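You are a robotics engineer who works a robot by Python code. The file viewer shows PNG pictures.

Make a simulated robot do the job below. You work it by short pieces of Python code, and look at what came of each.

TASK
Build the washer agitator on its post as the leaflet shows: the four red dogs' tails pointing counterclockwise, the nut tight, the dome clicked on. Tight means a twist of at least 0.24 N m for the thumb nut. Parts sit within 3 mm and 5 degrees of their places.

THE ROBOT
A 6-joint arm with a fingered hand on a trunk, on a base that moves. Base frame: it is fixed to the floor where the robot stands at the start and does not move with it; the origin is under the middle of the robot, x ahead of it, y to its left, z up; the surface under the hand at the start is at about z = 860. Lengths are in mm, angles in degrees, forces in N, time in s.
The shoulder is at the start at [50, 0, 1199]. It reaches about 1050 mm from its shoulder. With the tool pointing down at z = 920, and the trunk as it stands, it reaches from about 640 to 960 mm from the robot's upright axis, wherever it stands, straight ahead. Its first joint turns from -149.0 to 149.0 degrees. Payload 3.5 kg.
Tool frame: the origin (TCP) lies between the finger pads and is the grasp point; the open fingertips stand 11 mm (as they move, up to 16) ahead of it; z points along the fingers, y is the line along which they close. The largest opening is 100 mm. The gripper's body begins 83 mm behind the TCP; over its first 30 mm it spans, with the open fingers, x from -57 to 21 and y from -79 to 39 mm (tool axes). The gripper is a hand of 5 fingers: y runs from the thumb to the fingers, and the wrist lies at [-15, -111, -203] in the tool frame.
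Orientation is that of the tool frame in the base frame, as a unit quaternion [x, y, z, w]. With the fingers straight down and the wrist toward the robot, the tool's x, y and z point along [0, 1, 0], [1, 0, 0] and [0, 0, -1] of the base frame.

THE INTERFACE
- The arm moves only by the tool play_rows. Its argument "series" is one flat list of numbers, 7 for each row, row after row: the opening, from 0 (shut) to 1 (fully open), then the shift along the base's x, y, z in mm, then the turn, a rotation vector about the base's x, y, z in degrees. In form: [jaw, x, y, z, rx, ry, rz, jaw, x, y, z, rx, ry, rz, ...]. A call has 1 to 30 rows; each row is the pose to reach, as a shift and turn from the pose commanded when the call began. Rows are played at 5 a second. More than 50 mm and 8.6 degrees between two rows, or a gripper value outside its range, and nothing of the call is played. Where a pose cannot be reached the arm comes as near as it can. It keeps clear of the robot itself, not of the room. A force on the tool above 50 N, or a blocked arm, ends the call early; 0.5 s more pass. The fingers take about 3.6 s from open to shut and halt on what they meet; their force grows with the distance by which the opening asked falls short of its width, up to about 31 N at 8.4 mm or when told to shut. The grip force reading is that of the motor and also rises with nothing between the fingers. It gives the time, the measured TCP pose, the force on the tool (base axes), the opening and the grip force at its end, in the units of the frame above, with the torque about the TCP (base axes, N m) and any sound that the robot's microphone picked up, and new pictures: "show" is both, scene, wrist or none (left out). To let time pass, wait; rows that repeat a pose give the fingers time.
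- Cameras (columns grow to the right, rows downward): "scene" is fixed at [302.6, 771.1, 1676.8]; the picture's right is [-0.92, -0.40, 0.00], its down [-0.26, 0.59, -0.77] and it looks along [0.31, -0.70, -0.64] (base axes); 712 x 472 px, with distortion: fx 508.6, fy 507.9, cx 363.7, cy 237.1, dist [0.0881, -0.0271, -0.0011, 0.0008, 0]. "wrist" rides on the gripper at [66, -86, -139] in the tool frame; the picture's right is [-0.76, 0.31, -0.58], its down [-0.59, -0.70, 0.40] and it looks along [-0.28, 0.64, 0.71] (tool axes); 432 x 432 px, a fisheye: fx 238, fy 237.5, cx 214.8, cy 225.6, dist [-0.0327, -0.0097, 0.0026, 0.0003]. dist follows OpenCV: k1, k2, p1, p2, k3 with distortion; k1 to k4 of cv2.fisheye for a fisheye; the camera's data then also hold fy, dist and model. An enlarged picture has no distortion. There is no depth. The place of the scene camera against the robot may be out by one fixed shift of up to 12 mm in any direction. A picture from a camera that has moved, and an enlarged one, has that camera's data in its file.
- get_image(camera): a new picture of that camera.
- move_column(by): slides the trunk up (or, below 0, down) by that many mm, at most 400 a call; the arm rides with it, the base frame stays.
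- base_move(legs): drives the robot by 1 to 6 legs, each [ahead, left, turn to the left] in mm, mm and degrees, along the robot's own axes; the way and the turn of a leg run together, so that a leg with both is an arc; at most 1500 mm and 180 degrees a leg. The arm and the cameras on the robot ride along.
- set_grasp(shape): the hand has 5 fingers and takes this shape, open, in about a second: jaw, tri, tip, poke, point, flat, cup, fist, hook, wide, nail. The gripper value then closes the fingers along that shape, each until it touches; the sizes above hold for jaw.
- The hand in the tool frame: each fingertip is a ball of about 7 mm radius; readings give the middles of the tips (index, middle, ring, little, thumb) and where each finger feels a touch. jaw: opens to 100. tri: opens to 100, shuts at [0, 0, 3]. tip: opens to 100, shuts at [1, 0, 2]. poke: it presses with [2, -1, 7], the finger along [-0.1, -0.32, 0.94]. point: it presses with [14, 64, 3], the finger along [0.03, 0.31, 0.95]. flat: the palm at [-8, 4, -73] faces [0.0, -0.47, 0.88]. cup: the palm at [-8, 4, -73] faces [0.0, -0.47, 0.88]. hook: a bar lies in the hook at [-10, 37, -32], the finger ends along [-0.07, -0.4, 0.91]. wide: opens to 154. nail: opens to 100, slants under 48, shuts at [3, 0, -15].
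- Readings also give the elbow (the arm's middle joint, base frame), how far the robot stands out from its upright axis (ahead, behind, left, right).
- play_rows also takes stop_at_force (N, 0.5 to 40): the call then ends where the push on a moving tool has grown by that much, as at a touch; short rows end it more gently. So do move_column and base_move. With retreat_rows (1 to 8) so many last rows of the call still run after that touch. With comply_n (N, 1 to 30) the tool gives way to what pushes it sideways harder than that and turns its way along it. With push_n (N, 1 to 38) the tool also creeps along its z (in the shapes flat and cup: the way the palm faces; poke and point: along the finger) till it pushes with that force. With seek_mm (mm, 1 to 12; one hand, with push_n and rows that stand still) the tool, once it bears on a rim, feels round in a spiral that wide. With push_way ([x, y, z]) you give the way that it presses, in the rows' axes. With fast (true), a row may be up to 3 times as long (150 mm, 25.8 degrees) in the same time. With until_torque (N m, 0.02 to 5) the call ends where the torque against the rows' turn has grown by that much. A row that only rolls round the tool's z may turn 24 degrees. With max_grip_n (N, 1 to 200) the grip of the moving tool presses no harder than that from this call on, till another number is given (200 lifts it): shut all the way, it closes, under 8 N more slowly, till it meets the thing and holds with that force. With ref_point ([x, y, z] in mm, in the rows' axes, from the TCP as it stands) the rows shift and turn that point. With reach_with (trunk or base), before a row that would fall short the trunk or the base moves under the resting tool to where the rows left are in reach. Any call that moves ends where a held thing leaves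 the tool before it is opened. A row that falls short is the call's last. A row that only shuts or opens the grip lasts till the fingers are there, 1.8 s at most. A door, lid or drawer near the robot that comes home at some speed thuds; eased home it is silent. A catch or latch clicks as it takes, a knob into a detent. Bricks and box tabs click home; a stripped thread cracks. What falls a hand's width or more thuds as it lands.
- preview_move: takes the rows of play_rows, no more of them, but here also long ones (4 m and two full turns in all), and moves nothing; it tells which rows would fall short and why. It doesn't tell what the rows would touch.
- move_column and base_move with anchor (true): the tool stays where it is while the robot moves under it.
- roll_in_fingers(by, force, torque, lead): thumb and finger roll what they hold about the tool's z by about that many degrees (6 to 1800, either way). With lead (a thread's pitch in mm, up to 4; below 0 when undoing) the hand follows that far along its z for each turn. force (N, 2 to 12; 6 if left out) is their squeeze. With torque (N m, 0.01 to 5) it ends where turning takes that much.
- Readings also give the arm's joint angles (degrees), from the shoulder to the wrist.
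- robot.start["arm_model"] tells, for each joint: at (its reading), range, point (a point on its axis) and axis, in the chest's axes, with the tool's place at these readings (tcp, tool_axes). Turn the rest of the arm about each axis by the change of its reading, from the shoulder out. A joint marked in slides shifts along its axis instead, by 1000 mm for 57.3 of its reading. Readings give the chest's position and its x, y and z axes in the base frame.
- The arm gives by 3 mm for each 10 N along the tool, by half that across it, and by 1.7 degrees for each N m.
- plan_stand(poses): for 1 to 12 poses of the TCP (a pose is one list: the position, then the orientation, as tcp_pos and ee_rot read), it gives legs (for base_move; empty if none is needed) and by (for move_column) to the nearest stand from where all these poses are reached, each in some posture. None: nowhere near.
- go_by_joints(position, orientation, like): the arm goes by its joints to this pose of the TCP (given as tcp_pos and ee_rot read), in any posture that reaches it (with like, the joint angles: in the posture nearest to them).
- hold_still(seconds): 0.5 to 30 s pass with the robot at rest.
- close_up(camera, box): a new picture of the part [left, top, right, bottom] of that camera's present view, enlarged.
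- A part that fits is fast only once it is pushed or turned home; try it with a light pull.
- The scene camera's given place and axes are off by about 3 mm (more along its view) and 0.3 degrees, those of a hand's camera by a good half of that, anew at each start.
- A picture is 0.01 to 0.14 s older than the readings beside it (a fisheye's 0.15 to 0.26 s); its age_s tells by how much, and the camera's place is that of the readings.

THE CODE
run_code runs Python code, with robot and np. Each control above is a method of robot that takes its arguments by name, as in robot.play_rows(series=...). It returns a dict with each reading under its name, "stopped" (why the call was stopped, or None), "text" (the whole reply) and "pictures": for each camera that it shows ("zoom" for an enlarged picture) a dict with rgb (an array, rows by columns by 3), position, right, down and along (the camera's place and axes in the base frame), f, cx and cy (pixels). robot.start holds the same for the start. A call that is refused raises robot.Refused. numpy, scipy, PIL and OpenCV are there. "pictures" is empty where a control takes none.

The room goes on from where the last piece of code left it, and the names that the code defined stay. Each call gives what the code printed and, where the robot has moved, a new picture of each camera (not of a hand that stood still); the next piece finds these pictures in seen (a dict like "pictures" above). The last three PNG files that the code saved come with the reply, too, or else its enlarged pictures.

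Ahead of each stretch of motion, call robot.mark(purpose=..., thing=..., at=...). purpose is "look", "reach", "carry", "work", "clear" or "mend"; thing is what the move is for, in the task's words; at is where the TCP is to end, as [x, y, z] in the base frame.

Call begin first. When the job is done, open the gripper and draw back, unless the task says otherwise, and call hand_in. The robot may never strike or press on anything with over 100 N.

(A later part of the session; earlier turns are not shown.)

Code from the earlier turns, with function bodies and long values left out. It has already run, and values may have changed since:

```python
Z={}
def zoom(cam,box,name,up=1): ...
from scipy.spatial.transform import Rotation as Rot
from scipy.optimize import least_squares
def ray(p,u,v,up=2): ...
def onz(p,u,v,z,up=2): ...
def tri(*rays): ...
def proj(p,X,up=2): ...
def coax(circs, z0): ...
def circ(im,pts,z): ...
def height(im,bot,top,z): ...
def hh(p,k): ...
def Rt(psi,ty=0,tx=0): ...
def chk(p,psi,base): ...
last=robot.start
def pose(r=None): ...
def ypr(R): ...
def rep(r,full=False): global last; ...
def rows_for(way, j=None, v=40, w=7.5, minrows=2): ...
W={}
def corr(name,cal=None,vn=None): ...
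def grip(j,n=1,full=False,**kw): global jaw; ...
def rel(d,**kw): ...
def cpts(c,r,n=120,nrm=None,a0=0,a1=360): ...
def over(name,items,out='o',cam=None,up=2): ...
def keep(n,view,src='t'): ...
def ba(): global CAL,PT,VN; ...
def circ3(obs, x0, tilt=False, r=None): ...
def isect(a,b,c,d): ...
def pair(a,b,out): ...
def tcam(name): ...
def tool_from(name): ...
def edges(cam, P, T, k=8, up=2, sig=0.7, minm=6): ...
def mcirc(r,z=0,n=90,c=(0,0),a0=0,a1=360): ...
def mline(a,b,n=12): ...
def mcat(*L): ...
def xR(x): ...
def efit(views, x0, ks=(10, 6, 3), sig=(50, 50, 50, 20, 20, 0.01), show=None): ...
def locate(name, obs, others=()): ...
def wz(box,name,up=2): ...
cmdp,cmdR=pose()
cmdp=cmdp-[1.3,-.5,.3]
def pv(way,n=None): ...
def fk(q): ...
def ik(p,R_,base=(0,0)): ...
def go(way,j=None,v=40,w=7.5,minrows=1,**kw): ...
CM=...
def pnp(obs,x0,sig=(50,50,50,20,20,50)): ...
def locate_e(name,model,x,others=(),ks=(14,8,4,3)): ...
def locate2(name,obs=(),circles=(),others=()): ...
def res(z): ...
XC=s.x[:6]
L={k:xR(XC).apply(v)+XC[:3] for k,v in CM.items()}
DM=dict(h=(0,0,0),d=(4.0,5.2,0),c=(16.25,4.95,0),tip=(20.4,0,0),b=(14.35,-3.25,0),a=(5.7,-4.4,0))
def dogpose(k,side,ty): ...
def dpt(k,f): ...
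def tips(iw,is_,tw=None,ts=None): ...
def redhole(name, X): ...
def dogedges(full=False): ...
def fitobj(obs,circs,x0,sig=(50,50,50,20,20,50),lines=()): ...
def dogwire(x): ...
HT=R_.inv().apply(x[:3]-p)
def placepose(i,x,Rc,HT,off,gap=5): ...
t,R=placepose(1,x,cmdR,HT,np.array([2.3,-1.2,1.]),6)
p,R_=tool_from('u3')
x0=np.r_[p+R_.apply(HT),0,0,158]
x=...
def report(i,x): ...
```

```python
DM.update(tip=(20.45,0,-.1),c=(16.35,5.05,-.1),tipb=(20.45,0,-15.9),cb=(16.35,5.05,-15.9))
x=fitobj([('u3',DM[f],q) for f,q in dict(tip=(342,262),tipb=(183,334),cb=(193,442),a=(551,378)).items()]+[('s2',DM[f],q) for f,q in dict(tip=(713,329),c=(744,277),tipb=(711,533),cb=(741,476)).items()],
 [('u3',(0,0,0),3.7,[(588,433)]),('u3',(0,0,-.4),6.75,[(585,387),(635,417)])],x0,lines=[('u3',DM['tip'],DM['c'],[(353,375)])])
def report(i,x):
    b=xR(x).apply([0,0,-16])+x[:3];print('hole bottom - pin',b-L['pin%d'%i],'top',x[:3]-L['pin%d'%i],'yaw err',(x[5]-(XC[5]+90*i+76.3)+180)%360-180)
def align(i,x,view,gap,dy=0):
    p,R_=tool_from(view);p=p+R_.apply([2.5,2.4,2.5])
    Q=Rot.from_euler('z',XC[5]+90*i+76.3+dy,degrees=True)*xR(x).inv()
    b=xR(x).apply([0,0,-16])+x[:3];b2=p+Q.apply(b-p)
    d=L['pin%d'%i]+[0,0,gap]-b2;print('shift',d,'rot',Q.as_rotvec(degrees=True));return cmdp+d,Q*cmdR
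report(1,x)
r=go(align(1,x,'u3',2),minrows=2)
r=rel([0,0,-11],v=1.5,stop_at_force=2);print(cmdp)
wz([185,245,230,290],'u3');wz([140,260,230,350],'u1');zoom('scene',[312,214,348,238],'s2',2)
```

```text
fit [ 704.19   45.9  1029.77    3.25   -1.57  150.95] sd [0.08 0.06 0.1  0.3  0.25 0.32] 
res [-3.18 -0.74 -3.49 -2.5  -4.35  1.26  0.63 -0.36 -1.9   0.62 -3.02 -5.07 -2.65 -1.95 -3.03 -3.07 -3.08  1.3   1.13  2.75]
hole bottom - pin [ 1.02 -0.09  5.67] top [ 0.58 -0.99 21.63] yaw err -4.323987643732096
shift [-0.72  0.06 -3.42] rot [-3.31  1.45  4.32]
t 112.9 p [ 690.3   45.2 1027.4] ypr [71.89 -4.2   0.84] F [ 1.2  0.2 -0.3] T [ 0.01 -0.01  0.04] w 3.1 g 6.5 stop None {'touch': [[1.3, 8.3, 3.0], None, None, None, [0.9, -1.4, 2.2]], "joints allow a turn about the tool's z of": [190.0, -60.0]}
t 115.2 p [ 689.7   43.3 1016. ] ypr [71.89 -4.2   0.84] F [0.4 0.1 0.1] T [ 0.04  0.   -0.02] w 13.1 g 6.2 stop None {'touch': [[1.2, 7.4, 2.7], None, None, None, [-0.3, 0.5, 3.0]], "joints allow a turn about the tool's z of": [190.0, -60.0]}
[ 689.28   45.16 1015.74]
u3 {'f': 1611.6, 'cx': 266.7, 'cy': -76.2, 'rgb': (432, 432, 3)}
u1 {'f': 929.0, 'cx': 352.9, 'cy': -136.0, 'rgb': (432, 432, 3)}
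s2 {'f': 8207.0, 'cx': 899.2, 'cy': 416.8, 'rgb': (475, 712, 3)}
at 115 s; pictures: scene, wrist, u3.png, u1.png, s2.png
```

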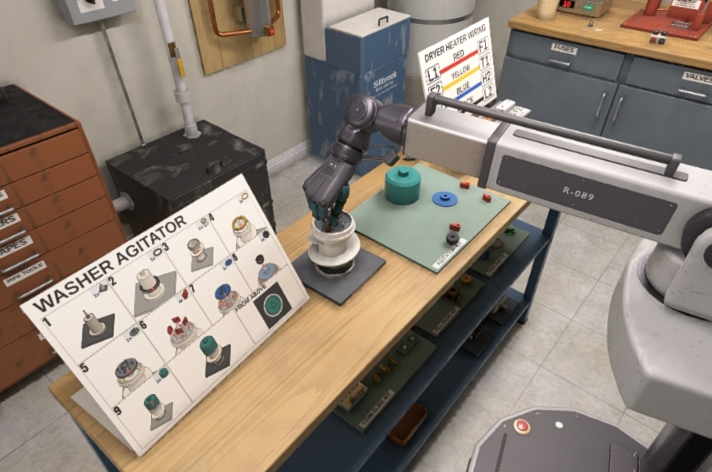

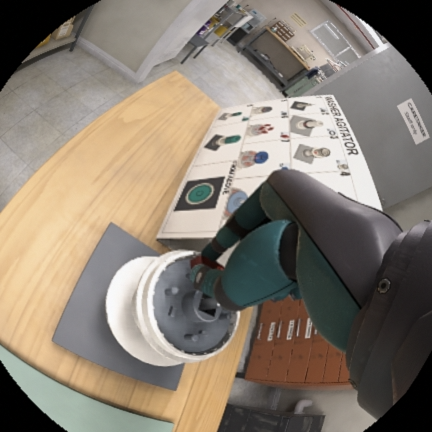

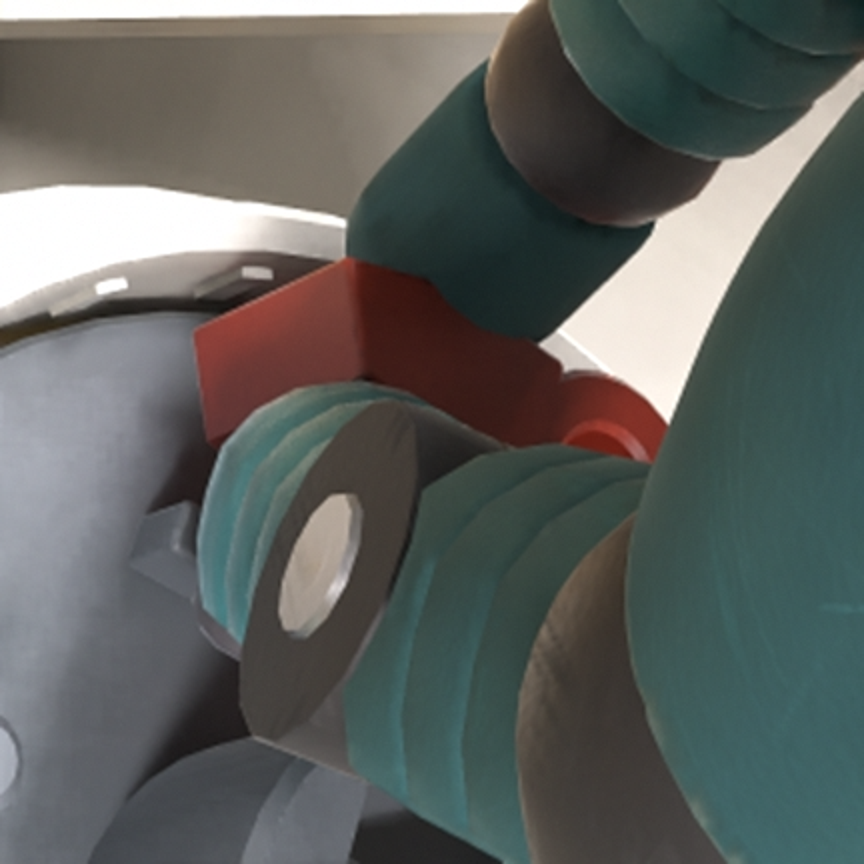

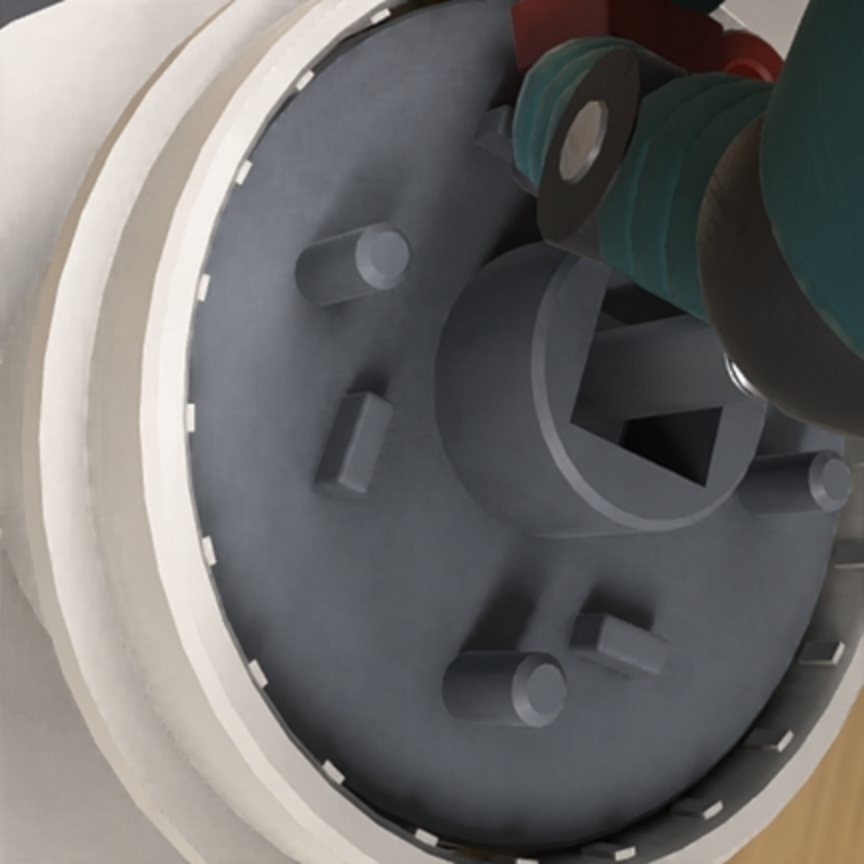

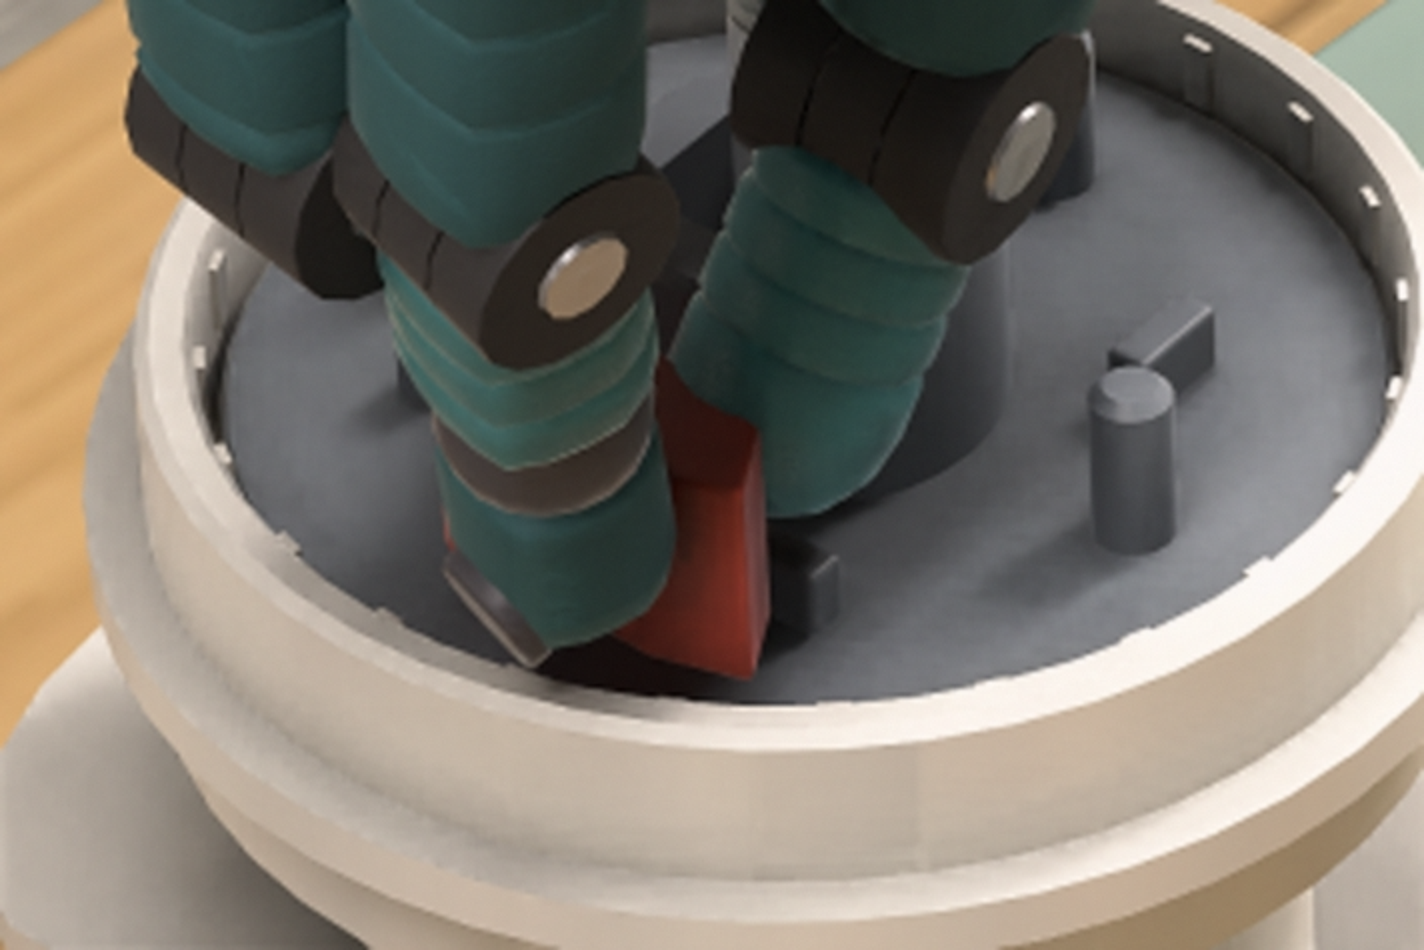

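```python
locate2('u1',[('u1',L[k],q) for k,q in dict(h1=(705,488),h2=(570,421),pin0=(836,481),pin2=(389,254),pin3=(545,688)).items()],others=('u3',))
x=fitobj([('u3',DM[f],q) for f,q in dict(tip=(349,257),tipb=(192,331),cb=(207,439),a=(563,363)).items()]+[('s2',DM[f],q) for f,q in dict(tip=(742,486),c=(759,431),tipb=(752,680),cb=(770,619)).items()],
 [('u3',(0,0,0),3.7,[(562,440),(600,419),(640,443)]),('u3',(0,0,-.4),6.75,[(605,375),(650,408)])],np.r_[L['pin1']+[0,0,7],0,0,157])
report(1,x)
```

```text
view [-0.62 -1.66  1.01 -0.11 -0.08  0.31] [ 0.66 -1.14  0.49  0.87  0.19 -1.37 -0.91  0.75 -0.37  0.74]
fit [ 704.07   47.04 1016.23   -0.58    0.23  157.87] sd [0.08 0.07 0.11 0.29 0.27 0.31] 
res [ 4.09  1.34  0.43 -1.85 -1.38  1.28  2.17  1.78  1.99  7.24  2.33 -1.97  3.33  4.22  2.45  0.74 -4.35 -2.25 -1.07  2.12  4.93]
hole bottom - pin [ 0.4  -0.02 -7.91] top [0.47 0.15 8.09] yaw err 2.6032404671055644
at 115 s; pictures: none, as the robot has not moved
```

```python
r=rel([0,.2,-3],v=1,stop_at_force=2);print(cmdp)
robot.mark(purpose='clear',thing='red dog',at=(cmdp+[0,0,50]).tolist())
r=grip(.18,1)
r=go([(cmdp+[0,0,15],cmdR),(cmdp+[-8,2,50],Rt(66,-2))],v=14)
wz([140,235,230,325],'u1');zoom('scene',[312,214,348,238],'s2',2)
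```

```text
t 116.7 p [ 690.9   44.9 1012.6] ypr [71.89 -4.2   0.84] F [-0.4  0.5  0.2] T [0.01 0.   0.01] w 13.1 g 5.9 stop None {'touch': [[1.2, 9.1, 3.5], None, None, None, [0.0, 0.6, 3.6]], "joints allow a turn about the tool's z of": [190.0, -60.0]}
[ 689.28   45.36 1012.74]
t 117.8 p [ 690.7   45.1 1012.6] ypr [71.89 -4.2   0.84] F [-0.6  0.9  0.2] T [-0.02  0.    0.01] w 17.4 g 0.1 stop None {'mean force': [0.11, 0.38, 0.13], 'touch': [None, None, None, None, [-4.9, -15.3, -0.4]], "joints allow a turn about the tool's z of": [190.0, -60.0]}
tips [[1.0, 15.0, 2.6], [-8.1, -15.8, -49.0], [-22.9, -18.7, -55.3], [-31.7, -16.5, -62.0], [1.3, -8.1, 3.2]]
t 119.5 p [ 682.4   46.  1064.3] ypr [66.1  -1.64  0.  ] F [ 0.5 -0.3  0.1] T [ 0.02 -0.02  0.03] w 9.1 g 0.1 stop None {'touch': [[0.0, 7.6, 3.2], None, None, None, [1.7, -1.2, 3.5]], "joints allow a turn about the tool's z of": [180.0, -10.0]}
u1 {'f': 1009.9, 'cx': 358.3, 'cy': -40.1, 'rgb': (432, 432, 3)}
s2 {'f': 8207.0, 'cx': 899.2, 'cy': 416.8, 'rgb': (475, 712, 3)}
at 120 s; pictures: scene, wrist, u1.png, s2.png
```

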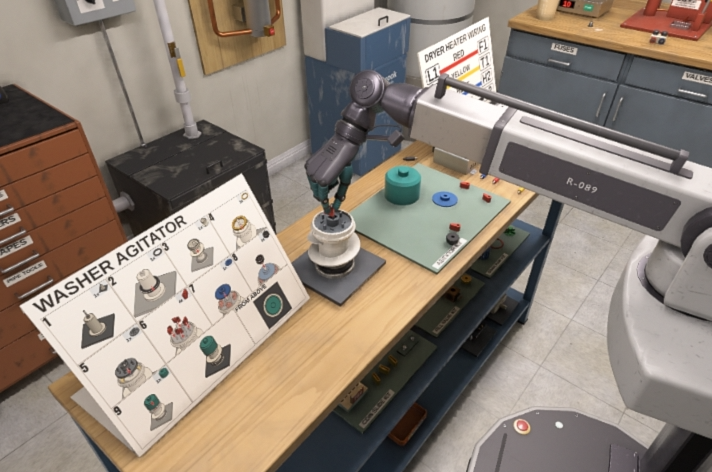

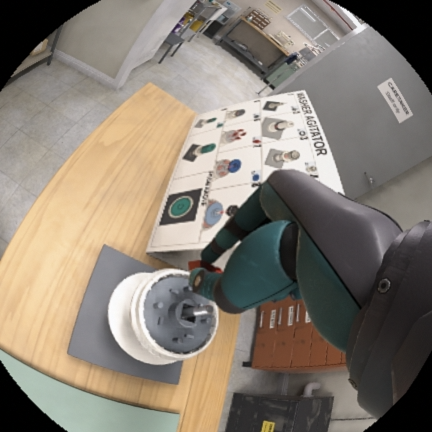

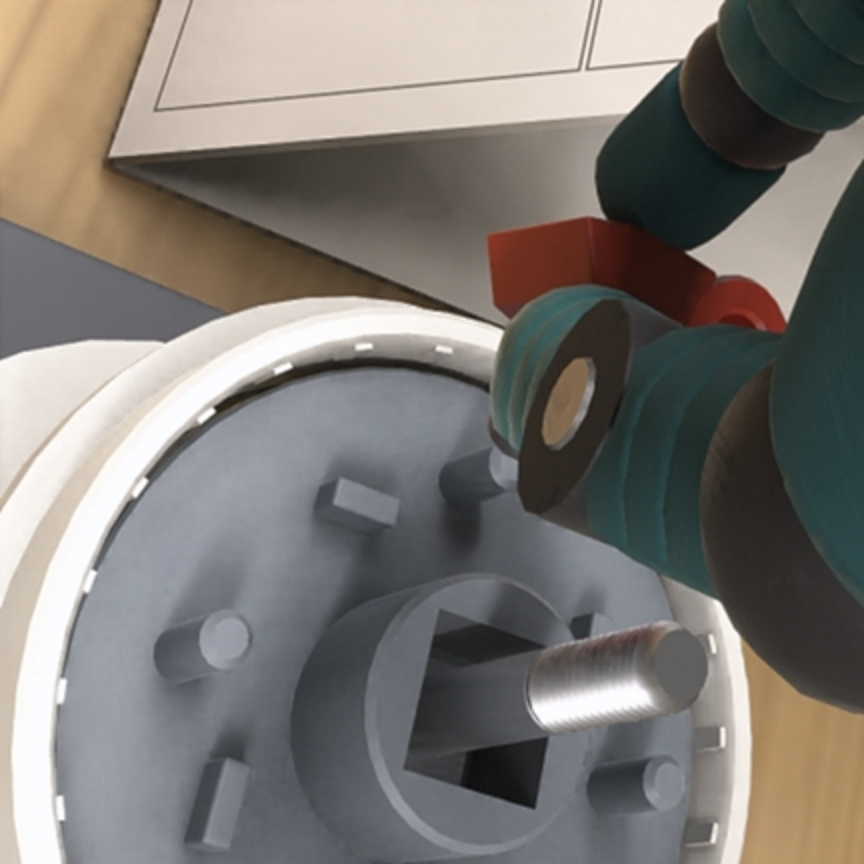

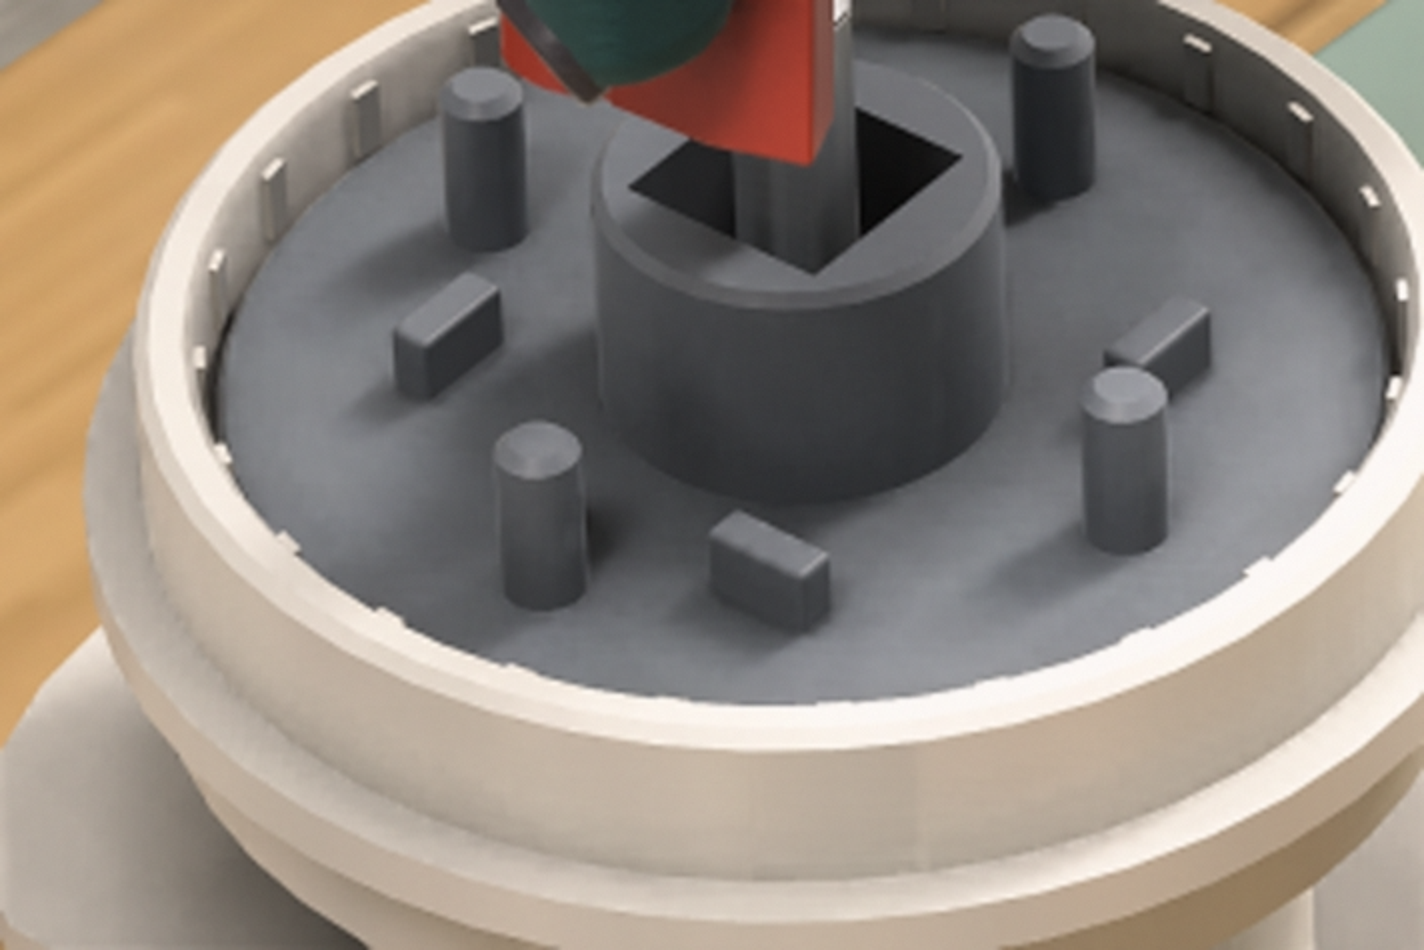

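```python
print(last['fingertips'])
so=dict(h0=(627,187),h2=(963,157),h3=(815,275),pin1=(538,440),pin2=(1124,385),pin0=(481,86),pin3=(1052,33))
def camfit(name,so):
    global XC
    XC=pnp([(name,CM[k],q) for k,q in so.items()],XC,sig=(1,1,.02,.1,.1,5))
    L.update({k:xR(XC).apply(v)+XC[:3] for k,v in CM.items()})
camfit('s2',so)
robot.mark(purpose='mend',thing='red dog',at=[690,45,1016])
r=grip(0,1,max_grip_n=6)
r=go([([690,45,1045],Rt(70,-4)),([690,45,1029],Rt(70,-4))],v=14)
wz([185,245,230,290],'u3');wz([140,260,230,350],'u1');zoom('scene',[312,214,348,238],'s2',2)
```

```text
[[1.3, 12.9, 3.2], [-8.1, -15.8, -49.0], [-22.9, -18.7, -55.3], [-31.7, -16.5, -62.0], [0.4, -9.2, 3.6]]
pnp [ 698.72   20.45 1013.47   -0.07   -0.24  -12.02] rms 1.06
t 120.5 p [ 682.5   46.1 1064.1] ypr [66.21 -1.75 -0.02] F [ 0.2 -0.3  0. ] T [-0.02  0.01 -0.02] w 16.7 g 0.0 stop stopped in row 1: the held thing left the tool; the commanded pose is now the measured one {'mean force': [0.35, 0.13, 0.14], "joints allow a turn about the tool's z of": [180.0, -10.0], 'stopped in row 1': 'the held thing left the tool; the commanded pose is now the measured one'}
tips [[-0.1, 21.1, 4.0], [-8.1, -13.7, -38.1], [-22.9, -18.2, -43.9], [-31.9, -16.4, -52.2], [0.9, -7.9, 2.8]]
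t 122.2 p [ 691.2   44.7 1030.7] ypr [70.19 -3.82 -0.09] F [-0.3  1.4  1.2] T [ 0.04 -0.04  0.  ] w 12.8 g 0.1 stop None {"joints allow a turn about the tool's z of": [190.0, -60.0]}
u3 {'f': 1611.6, 'cx': 266.7, 'cy': -76.2, 'rgb': (432, 432, 3)}
u1 {'f': 929.0, 'cx': 352.9, 'cy': -136.0, 'rgb': (432, 432, 3)}
s2 {'f': 8207.0, 'cx': 899.2, 'cy': 416.8, 'rgb': (475, 712, 3)}
at 123 s; pictures: scene, wrist, u3.png, u1.png, s2.png
```

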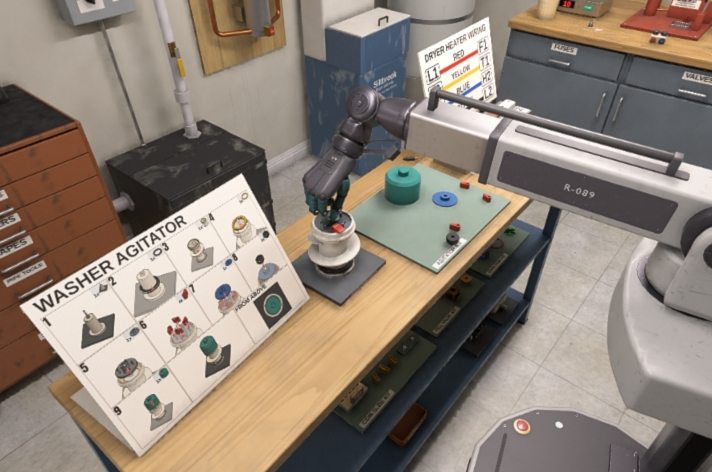

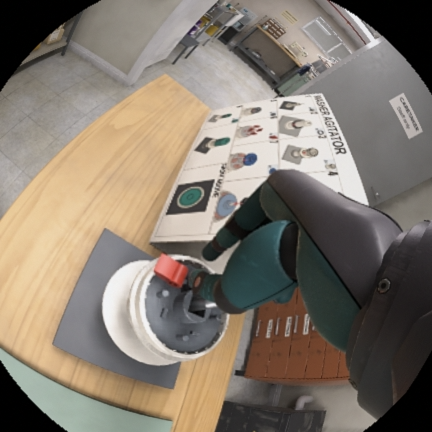

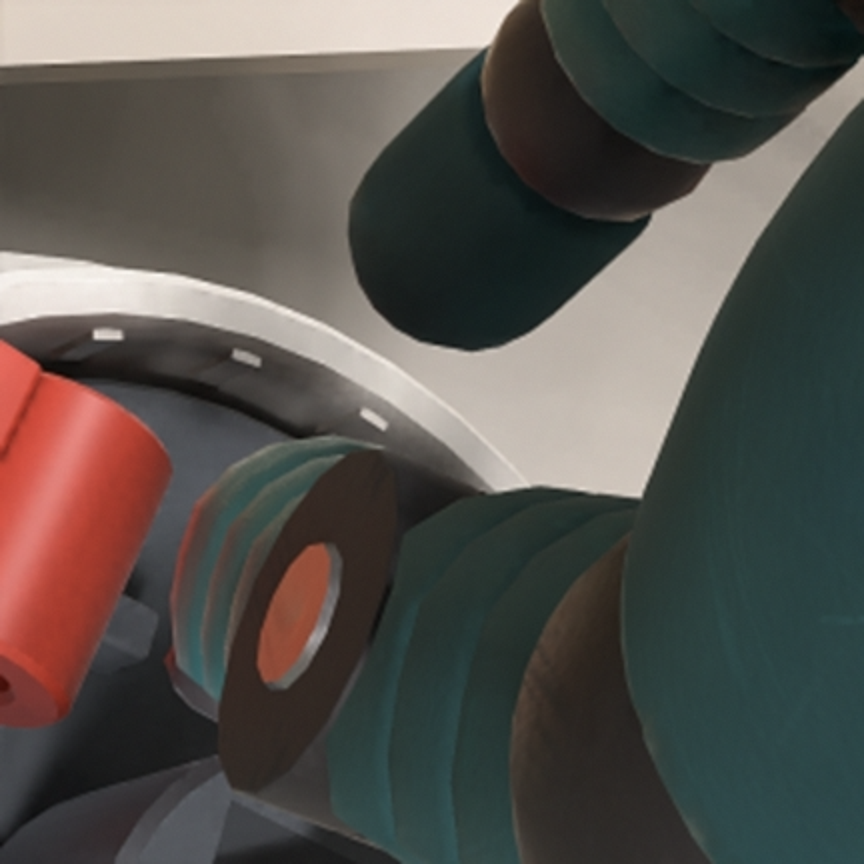

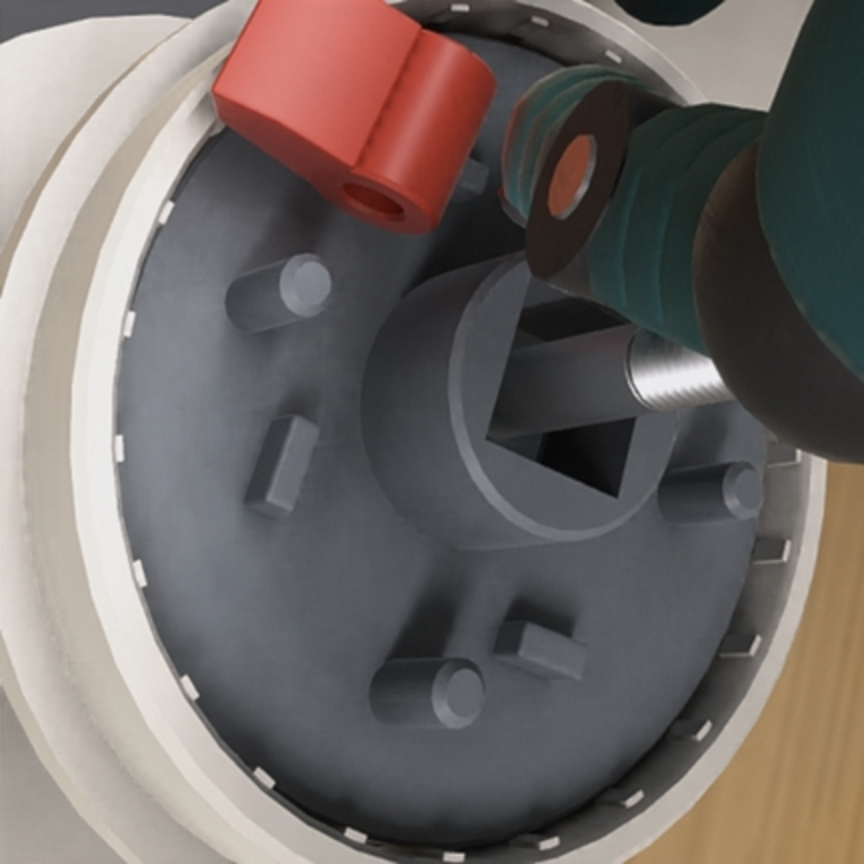

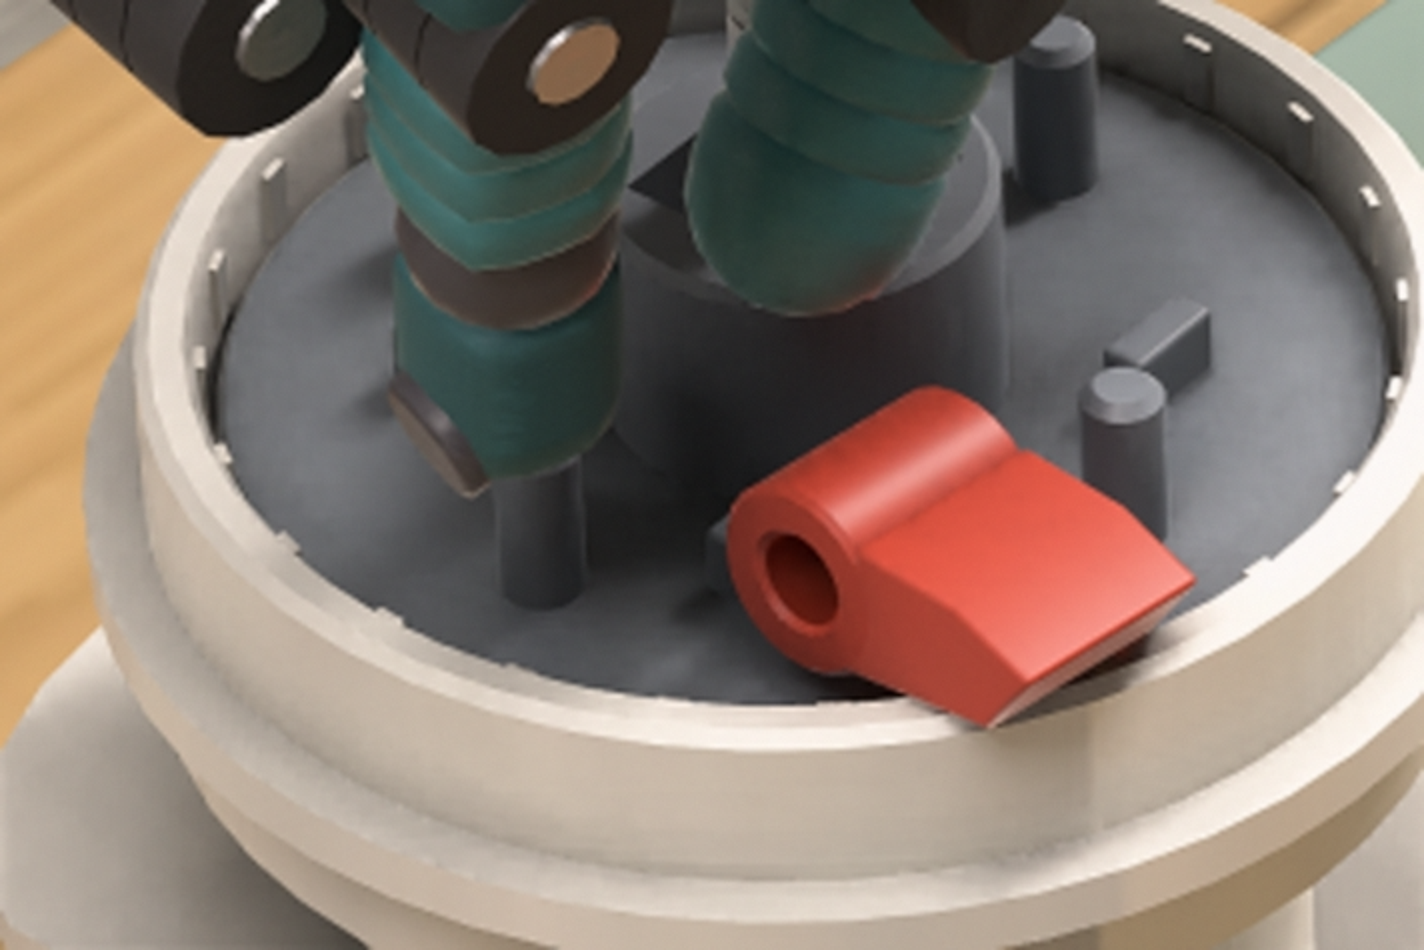

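```python
locate2('u1',[('u1',L[k],q) for k,q in dict(h1=(618,499),h2=(485,437),pin0=(747,490),pin2=(311,283),pin3=(463,691)).items()],others=('u3',))
DM.update(hb=(0,0,-16),ab=(5.7,-4.4,-15.9))
cs,cw=corr('s2'),corr('u1')
ob=[(cs,'hb',(801,583)),(cs,'tipb',(1028,684)),(cs,'cb',(989,729)),(cs,'tip',(1196,578)),(cs,'a',(1028,451)),(cs,'ab',(862,549)),(cw,'h',(375,201)),(cw,'tip',(212,92)),(cw,'c',(219,122)),(cw,'a',(352,167)),(cw,'ab',(421,27))]
R0=Rot.from_matrix(np.c_[[-.77,.64,0],[0,0,-1],[-.64,-.77,0]])
s=least_squares(lambda z:np.concatenate([proj(c,(Rot.from_rotvec(z[3:])*R0).apply(DM[k])+z[:3])[0]-q for c,k,q in ob]),[680,32,1006,0,0,0])
Rd=Rot.from_rotvec(s.x[3:])*R0;pd=s.x[:3];print(pd,'\n',Rd.as_matrix().T,s.fun)
for k,v in DM.items(): q=pd+Rd.apply(v);print(k,q,round(np.hypot(*(q[:2]-XC[:2])),1))
print(L,last['fingertips'])
```

```text
view [ 0.25  0.15  0.77  0.01 -0.13  0.35] [-0.79 -1.45  0.5   1.42  0.81 -1.42 -0.4   0.56  0.01  0.64]
[ 679.13   35.38 1005.1 ] 
 [[-0.95  0.28  0.12]
 [-0.09  0.11 -0.99]
 [-0.29 -0.95 -0.07]] [-3.79 -1.48  3.56 -0.51  0.45  1.23  4.45  1.57 -1.41 -2.07 -3.9   1.36 -2.63  2.44 -1.54 -0.94 -2.01 -2.91  3.25  1.47  2.4   0.38]
h [ 679.13   35.38 1005.1 ] 24.6
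d [ 674.91   37.25 1000.44] 29.1
c [ 663.14   40.62 1002.04] 40.9
tip [ 659.69   41.25 1007.52] 44.2
b [ 665.49   39.38 1010.02] 38.2
a [ 674.17   36.71 1010.14] 29.5
tipb [ 664.31   56.31 1008.7 ] 49.7
cb [ 667.75   55.69 1003.21] 46.9
hb [ 683.81   50.63 1006.29] 33.7
ab [ 678.75   51.68 1011.31] 37.1
{'h0': array([ 707.95,   26.44, 1013.5 ]), 'h1': array([ 704.71,   11.22, 1013.5 ]), 'h2': array([ 689.49,   14.46, 1013.44]), 'h3': array([ 692.73,   29.68, 1013.43]), 'pin0': array([ 725.05,   14.84, 1008.29]), 'pin1': array([ 704.35,   46.75, 1008.16]), 'pin2': array([ 672.43,   26.04, 1008.05]), 'pin3': array([ 693.14,   -5.87, 1008.18]), 'stud': array([ 698.64,   20.82, 1047.07])} [[1.7, 14.2, 3.4], [-8.2, -12.1, -34.2], [-23.9, -16.5, -41.7], [-33.3, -16.4, -48.4], [1.4, -9.4, 4.4]]
at 123 s; pictures: none, as the robot has not moved
```

```python
cmdp=cmdp.copy();p,R_=tool_from('u1');off=p-cmdp;print(off,ypr(R_))
g=pd+Rd.apply([13.5,-1.0,-8]);print(g)
R=Rt(73,-8,-3)
t=g-off-R.apply([3,3,5.5]);print(t)
robot.mark(purpose='mend',thing='red dog',at=t.tolist())
r=go((t+[0,0,17],R),.25,v=10,minrows=5)
wz([165,230,245,310],'t');wz([140,260,250,370],'u1');zoom('scene',[312,214,348,238],'s',2);print(r['fingertips'])
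```

```text
[ 3.39 -1.31  3.48] [70.43 -3.88 -0.06]
[ 668.71   46.71 1008.28]
[ 666.49   44.23 1010.49]
t 125.2 p [ 667.8   44.4 1029.3] ypr [73.38 -7.89 -3.21] F [-0.3 -0.7 -0.2] T [ 0.   -0.02 -0.01] w 30.0 g 0.2 stop None {"joints allow a turn about the tool's z of": [60.0, -70.0]}
t {'f': 1197.9, 'cx': 269.6, 'cy': -22.5, 'rgb': (432, 432, 3)}
u1 {'f': 723.5, 'cx': 291.7, 'cy': -105.9, 'rgb': (432, 432, 3)}
s {'f': 8207.0, 'cx': 899.2, 'cy': 416.8, 'rgb': (475, 712, 3)}
[[-0.1, 20.4, 2.4], [-8.6, -11.5, -31.8], [-23.9, -16.5, -41.7], [-33.3, -16.4, -48.4], [-0.7, -20.7, 2.7]]
at 125 s; pictures: scene, wrist, t.png, u1.png, s.png
```

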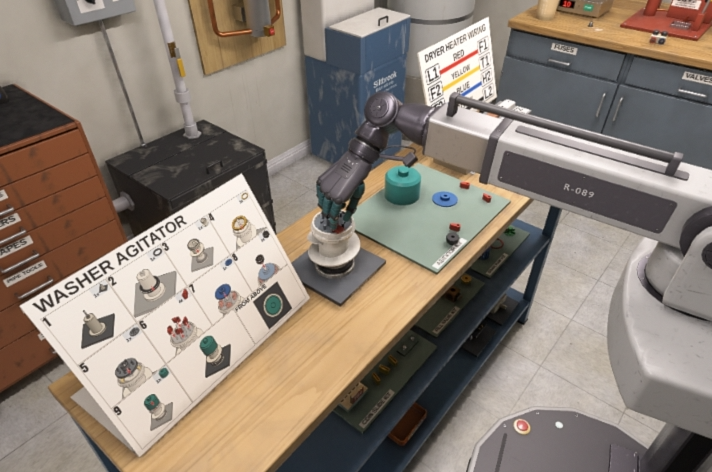

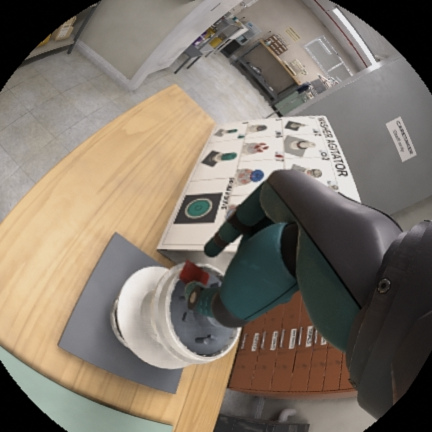

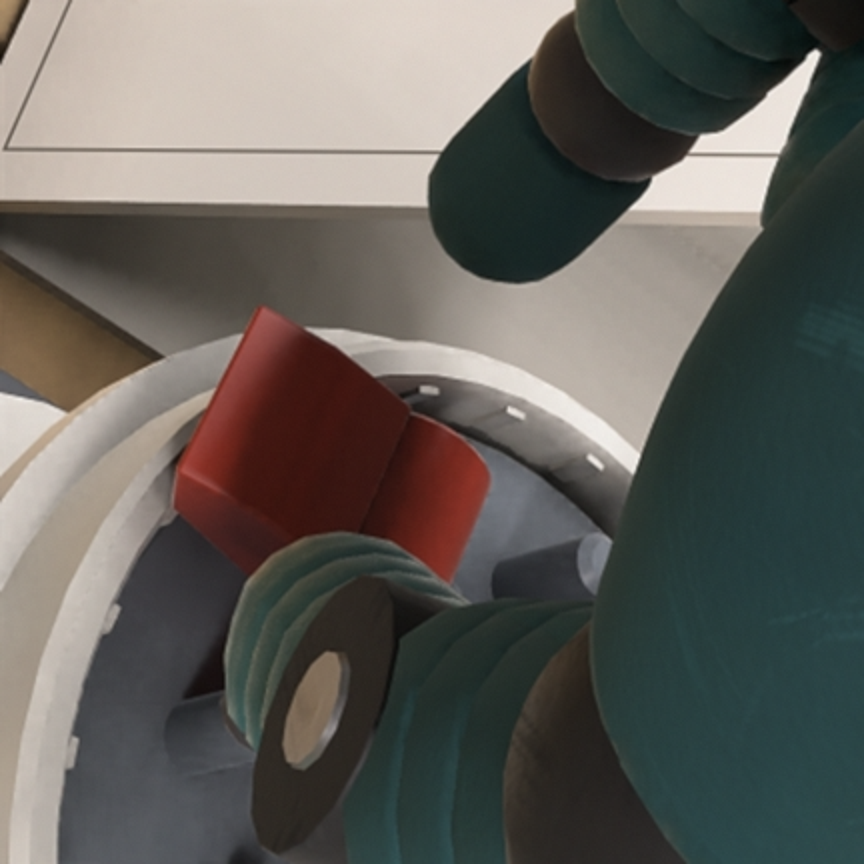

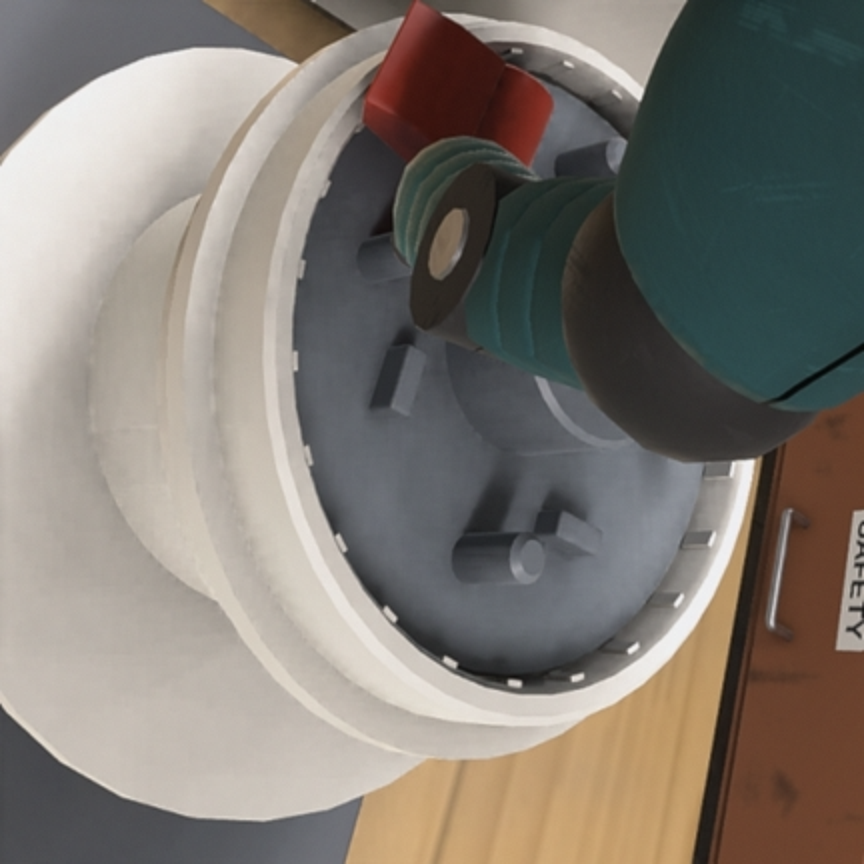

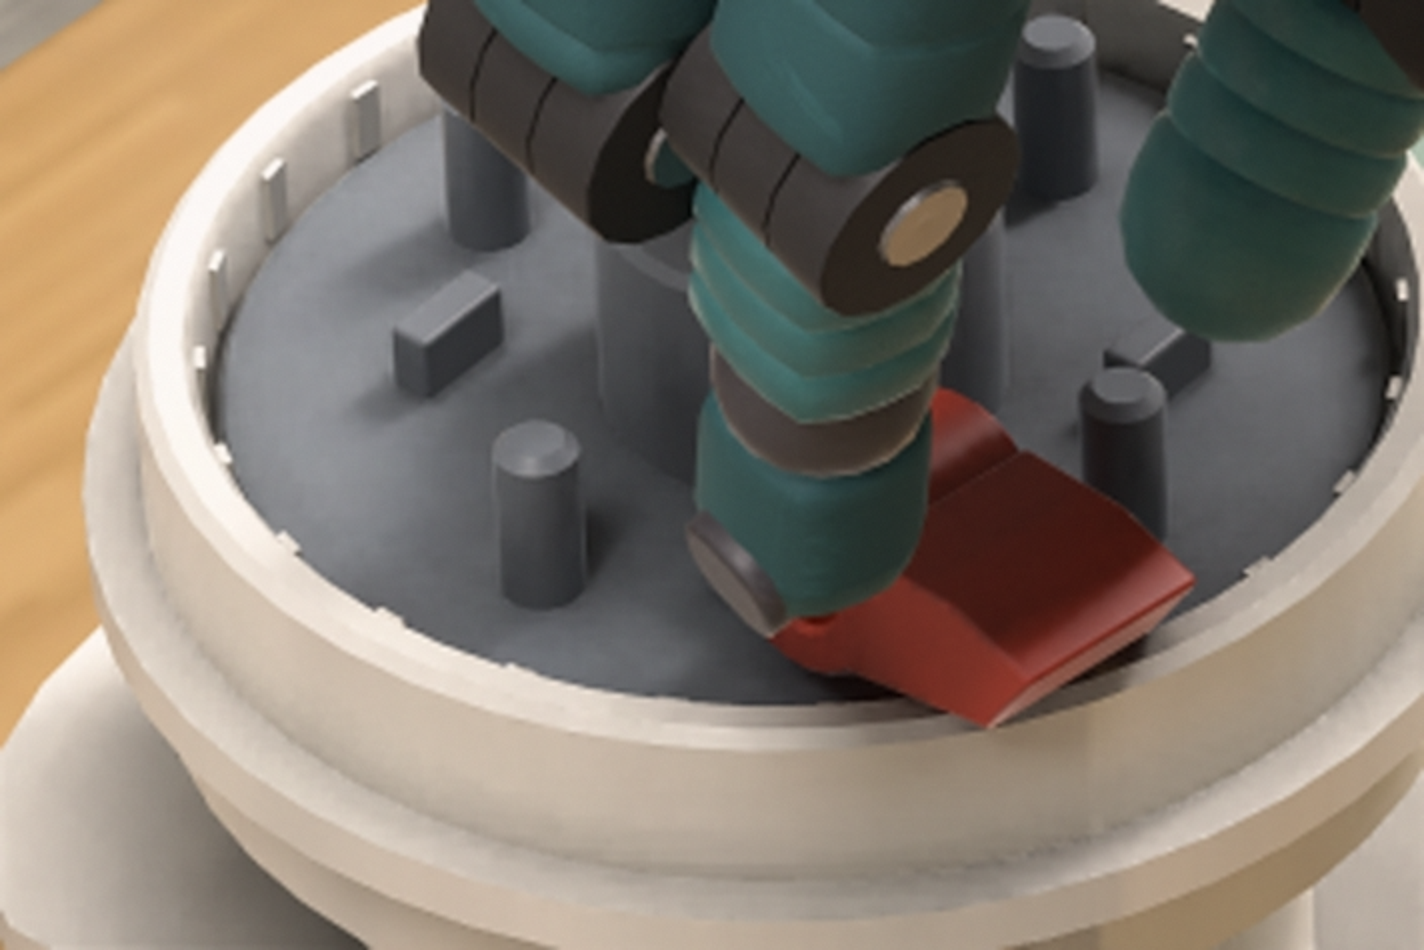

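```python
locate2('t',[('t',pd+Rd.apply(DM[k]),q) for k,q in dict(tip=(175,470),tipb=(260,305),c=(174,509),ab=(412,409)).items()]+[('u1',L['pin3'],(533,556))],others=('u1',))
m=tips((515,196),(810,502),(332,640),(1243,218));print(g)
```

```text
view [ 1.26 -0.86  0.78 -0.05 -0.06  0.06] [ 2.46  1.67  0.76  0.44 -4.06 -1.32  0.38 -0.51  0.82 -0.39]
OFF [ 3.44 -1.66  3.53] [73.34 -7.84 -3.08]
I [ 674.96   64.74 1026.18] [ 0.01 -0.    0.01] [ 2.35 22.39  5.8 ]
T [ 663.16   26.26 1024.83] [ 0.22 -0.03  0.16] [  2.51 -17.88   4.93]
mid [ 669.06   45.5  1025.51] by PIN [ 669.19   45.67 1024.48]
[ 668.71   46.71 1008.28]
at 125 s; pictures: none, as the robot has not moved
```

```python
r=rel([-.5,2,-9],v=5)
r=rel([0,0,-8.2],v=1.5,stop_at_force=2);print(cmdp)
wz([165,230,245,310],'t');zoom('scene',[314,218,350,242],'s',2);print(r['fingertips'])
```

```text
t 126.2 p [ 667.4   46.2 1019.7] ypr [73.49 -7.81 -2.96] F [-0.4  1.   0.3] T [ 0.01 -0.04 -0.04] w 30.0 g 0.2 stop None {"joints allow a turn about the tool's z of": [60.0, -70.0]}
t 128.1 p [ 667.3   45.5 1010.6] ypr [73.48 -7.71 -2.83] F [-0.3  0.4  2.2] T [-0.05  0.02  0.02] w 30.6 g 0.1 stop None {'touch': [None, None, None, None, [0.5, -20.7, 5.9]], "joints allow a turn about the tool's z of": [60.0, -70.0]}
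[ 665.99   46.23 1010.29]
t {'f': 1197.9, 'cx': 269.6, 'cy': -22.5, 'rgb': (432, 432, 3)}
s {'f': 8207.0, 'cx': 867.1, 'cy': 351.4, 'rgb': (475, 712, 3)}
[[-0.1, 20.4, 2.4], [-8.6, -11.5, -31.8], [-23.9, -16.5, -41.7], [-33.3, -16.4, -48.4], [0.1, -19.6, 3.1]]
at 128 s; pictures: scene, wrist, t.png, s.png
```

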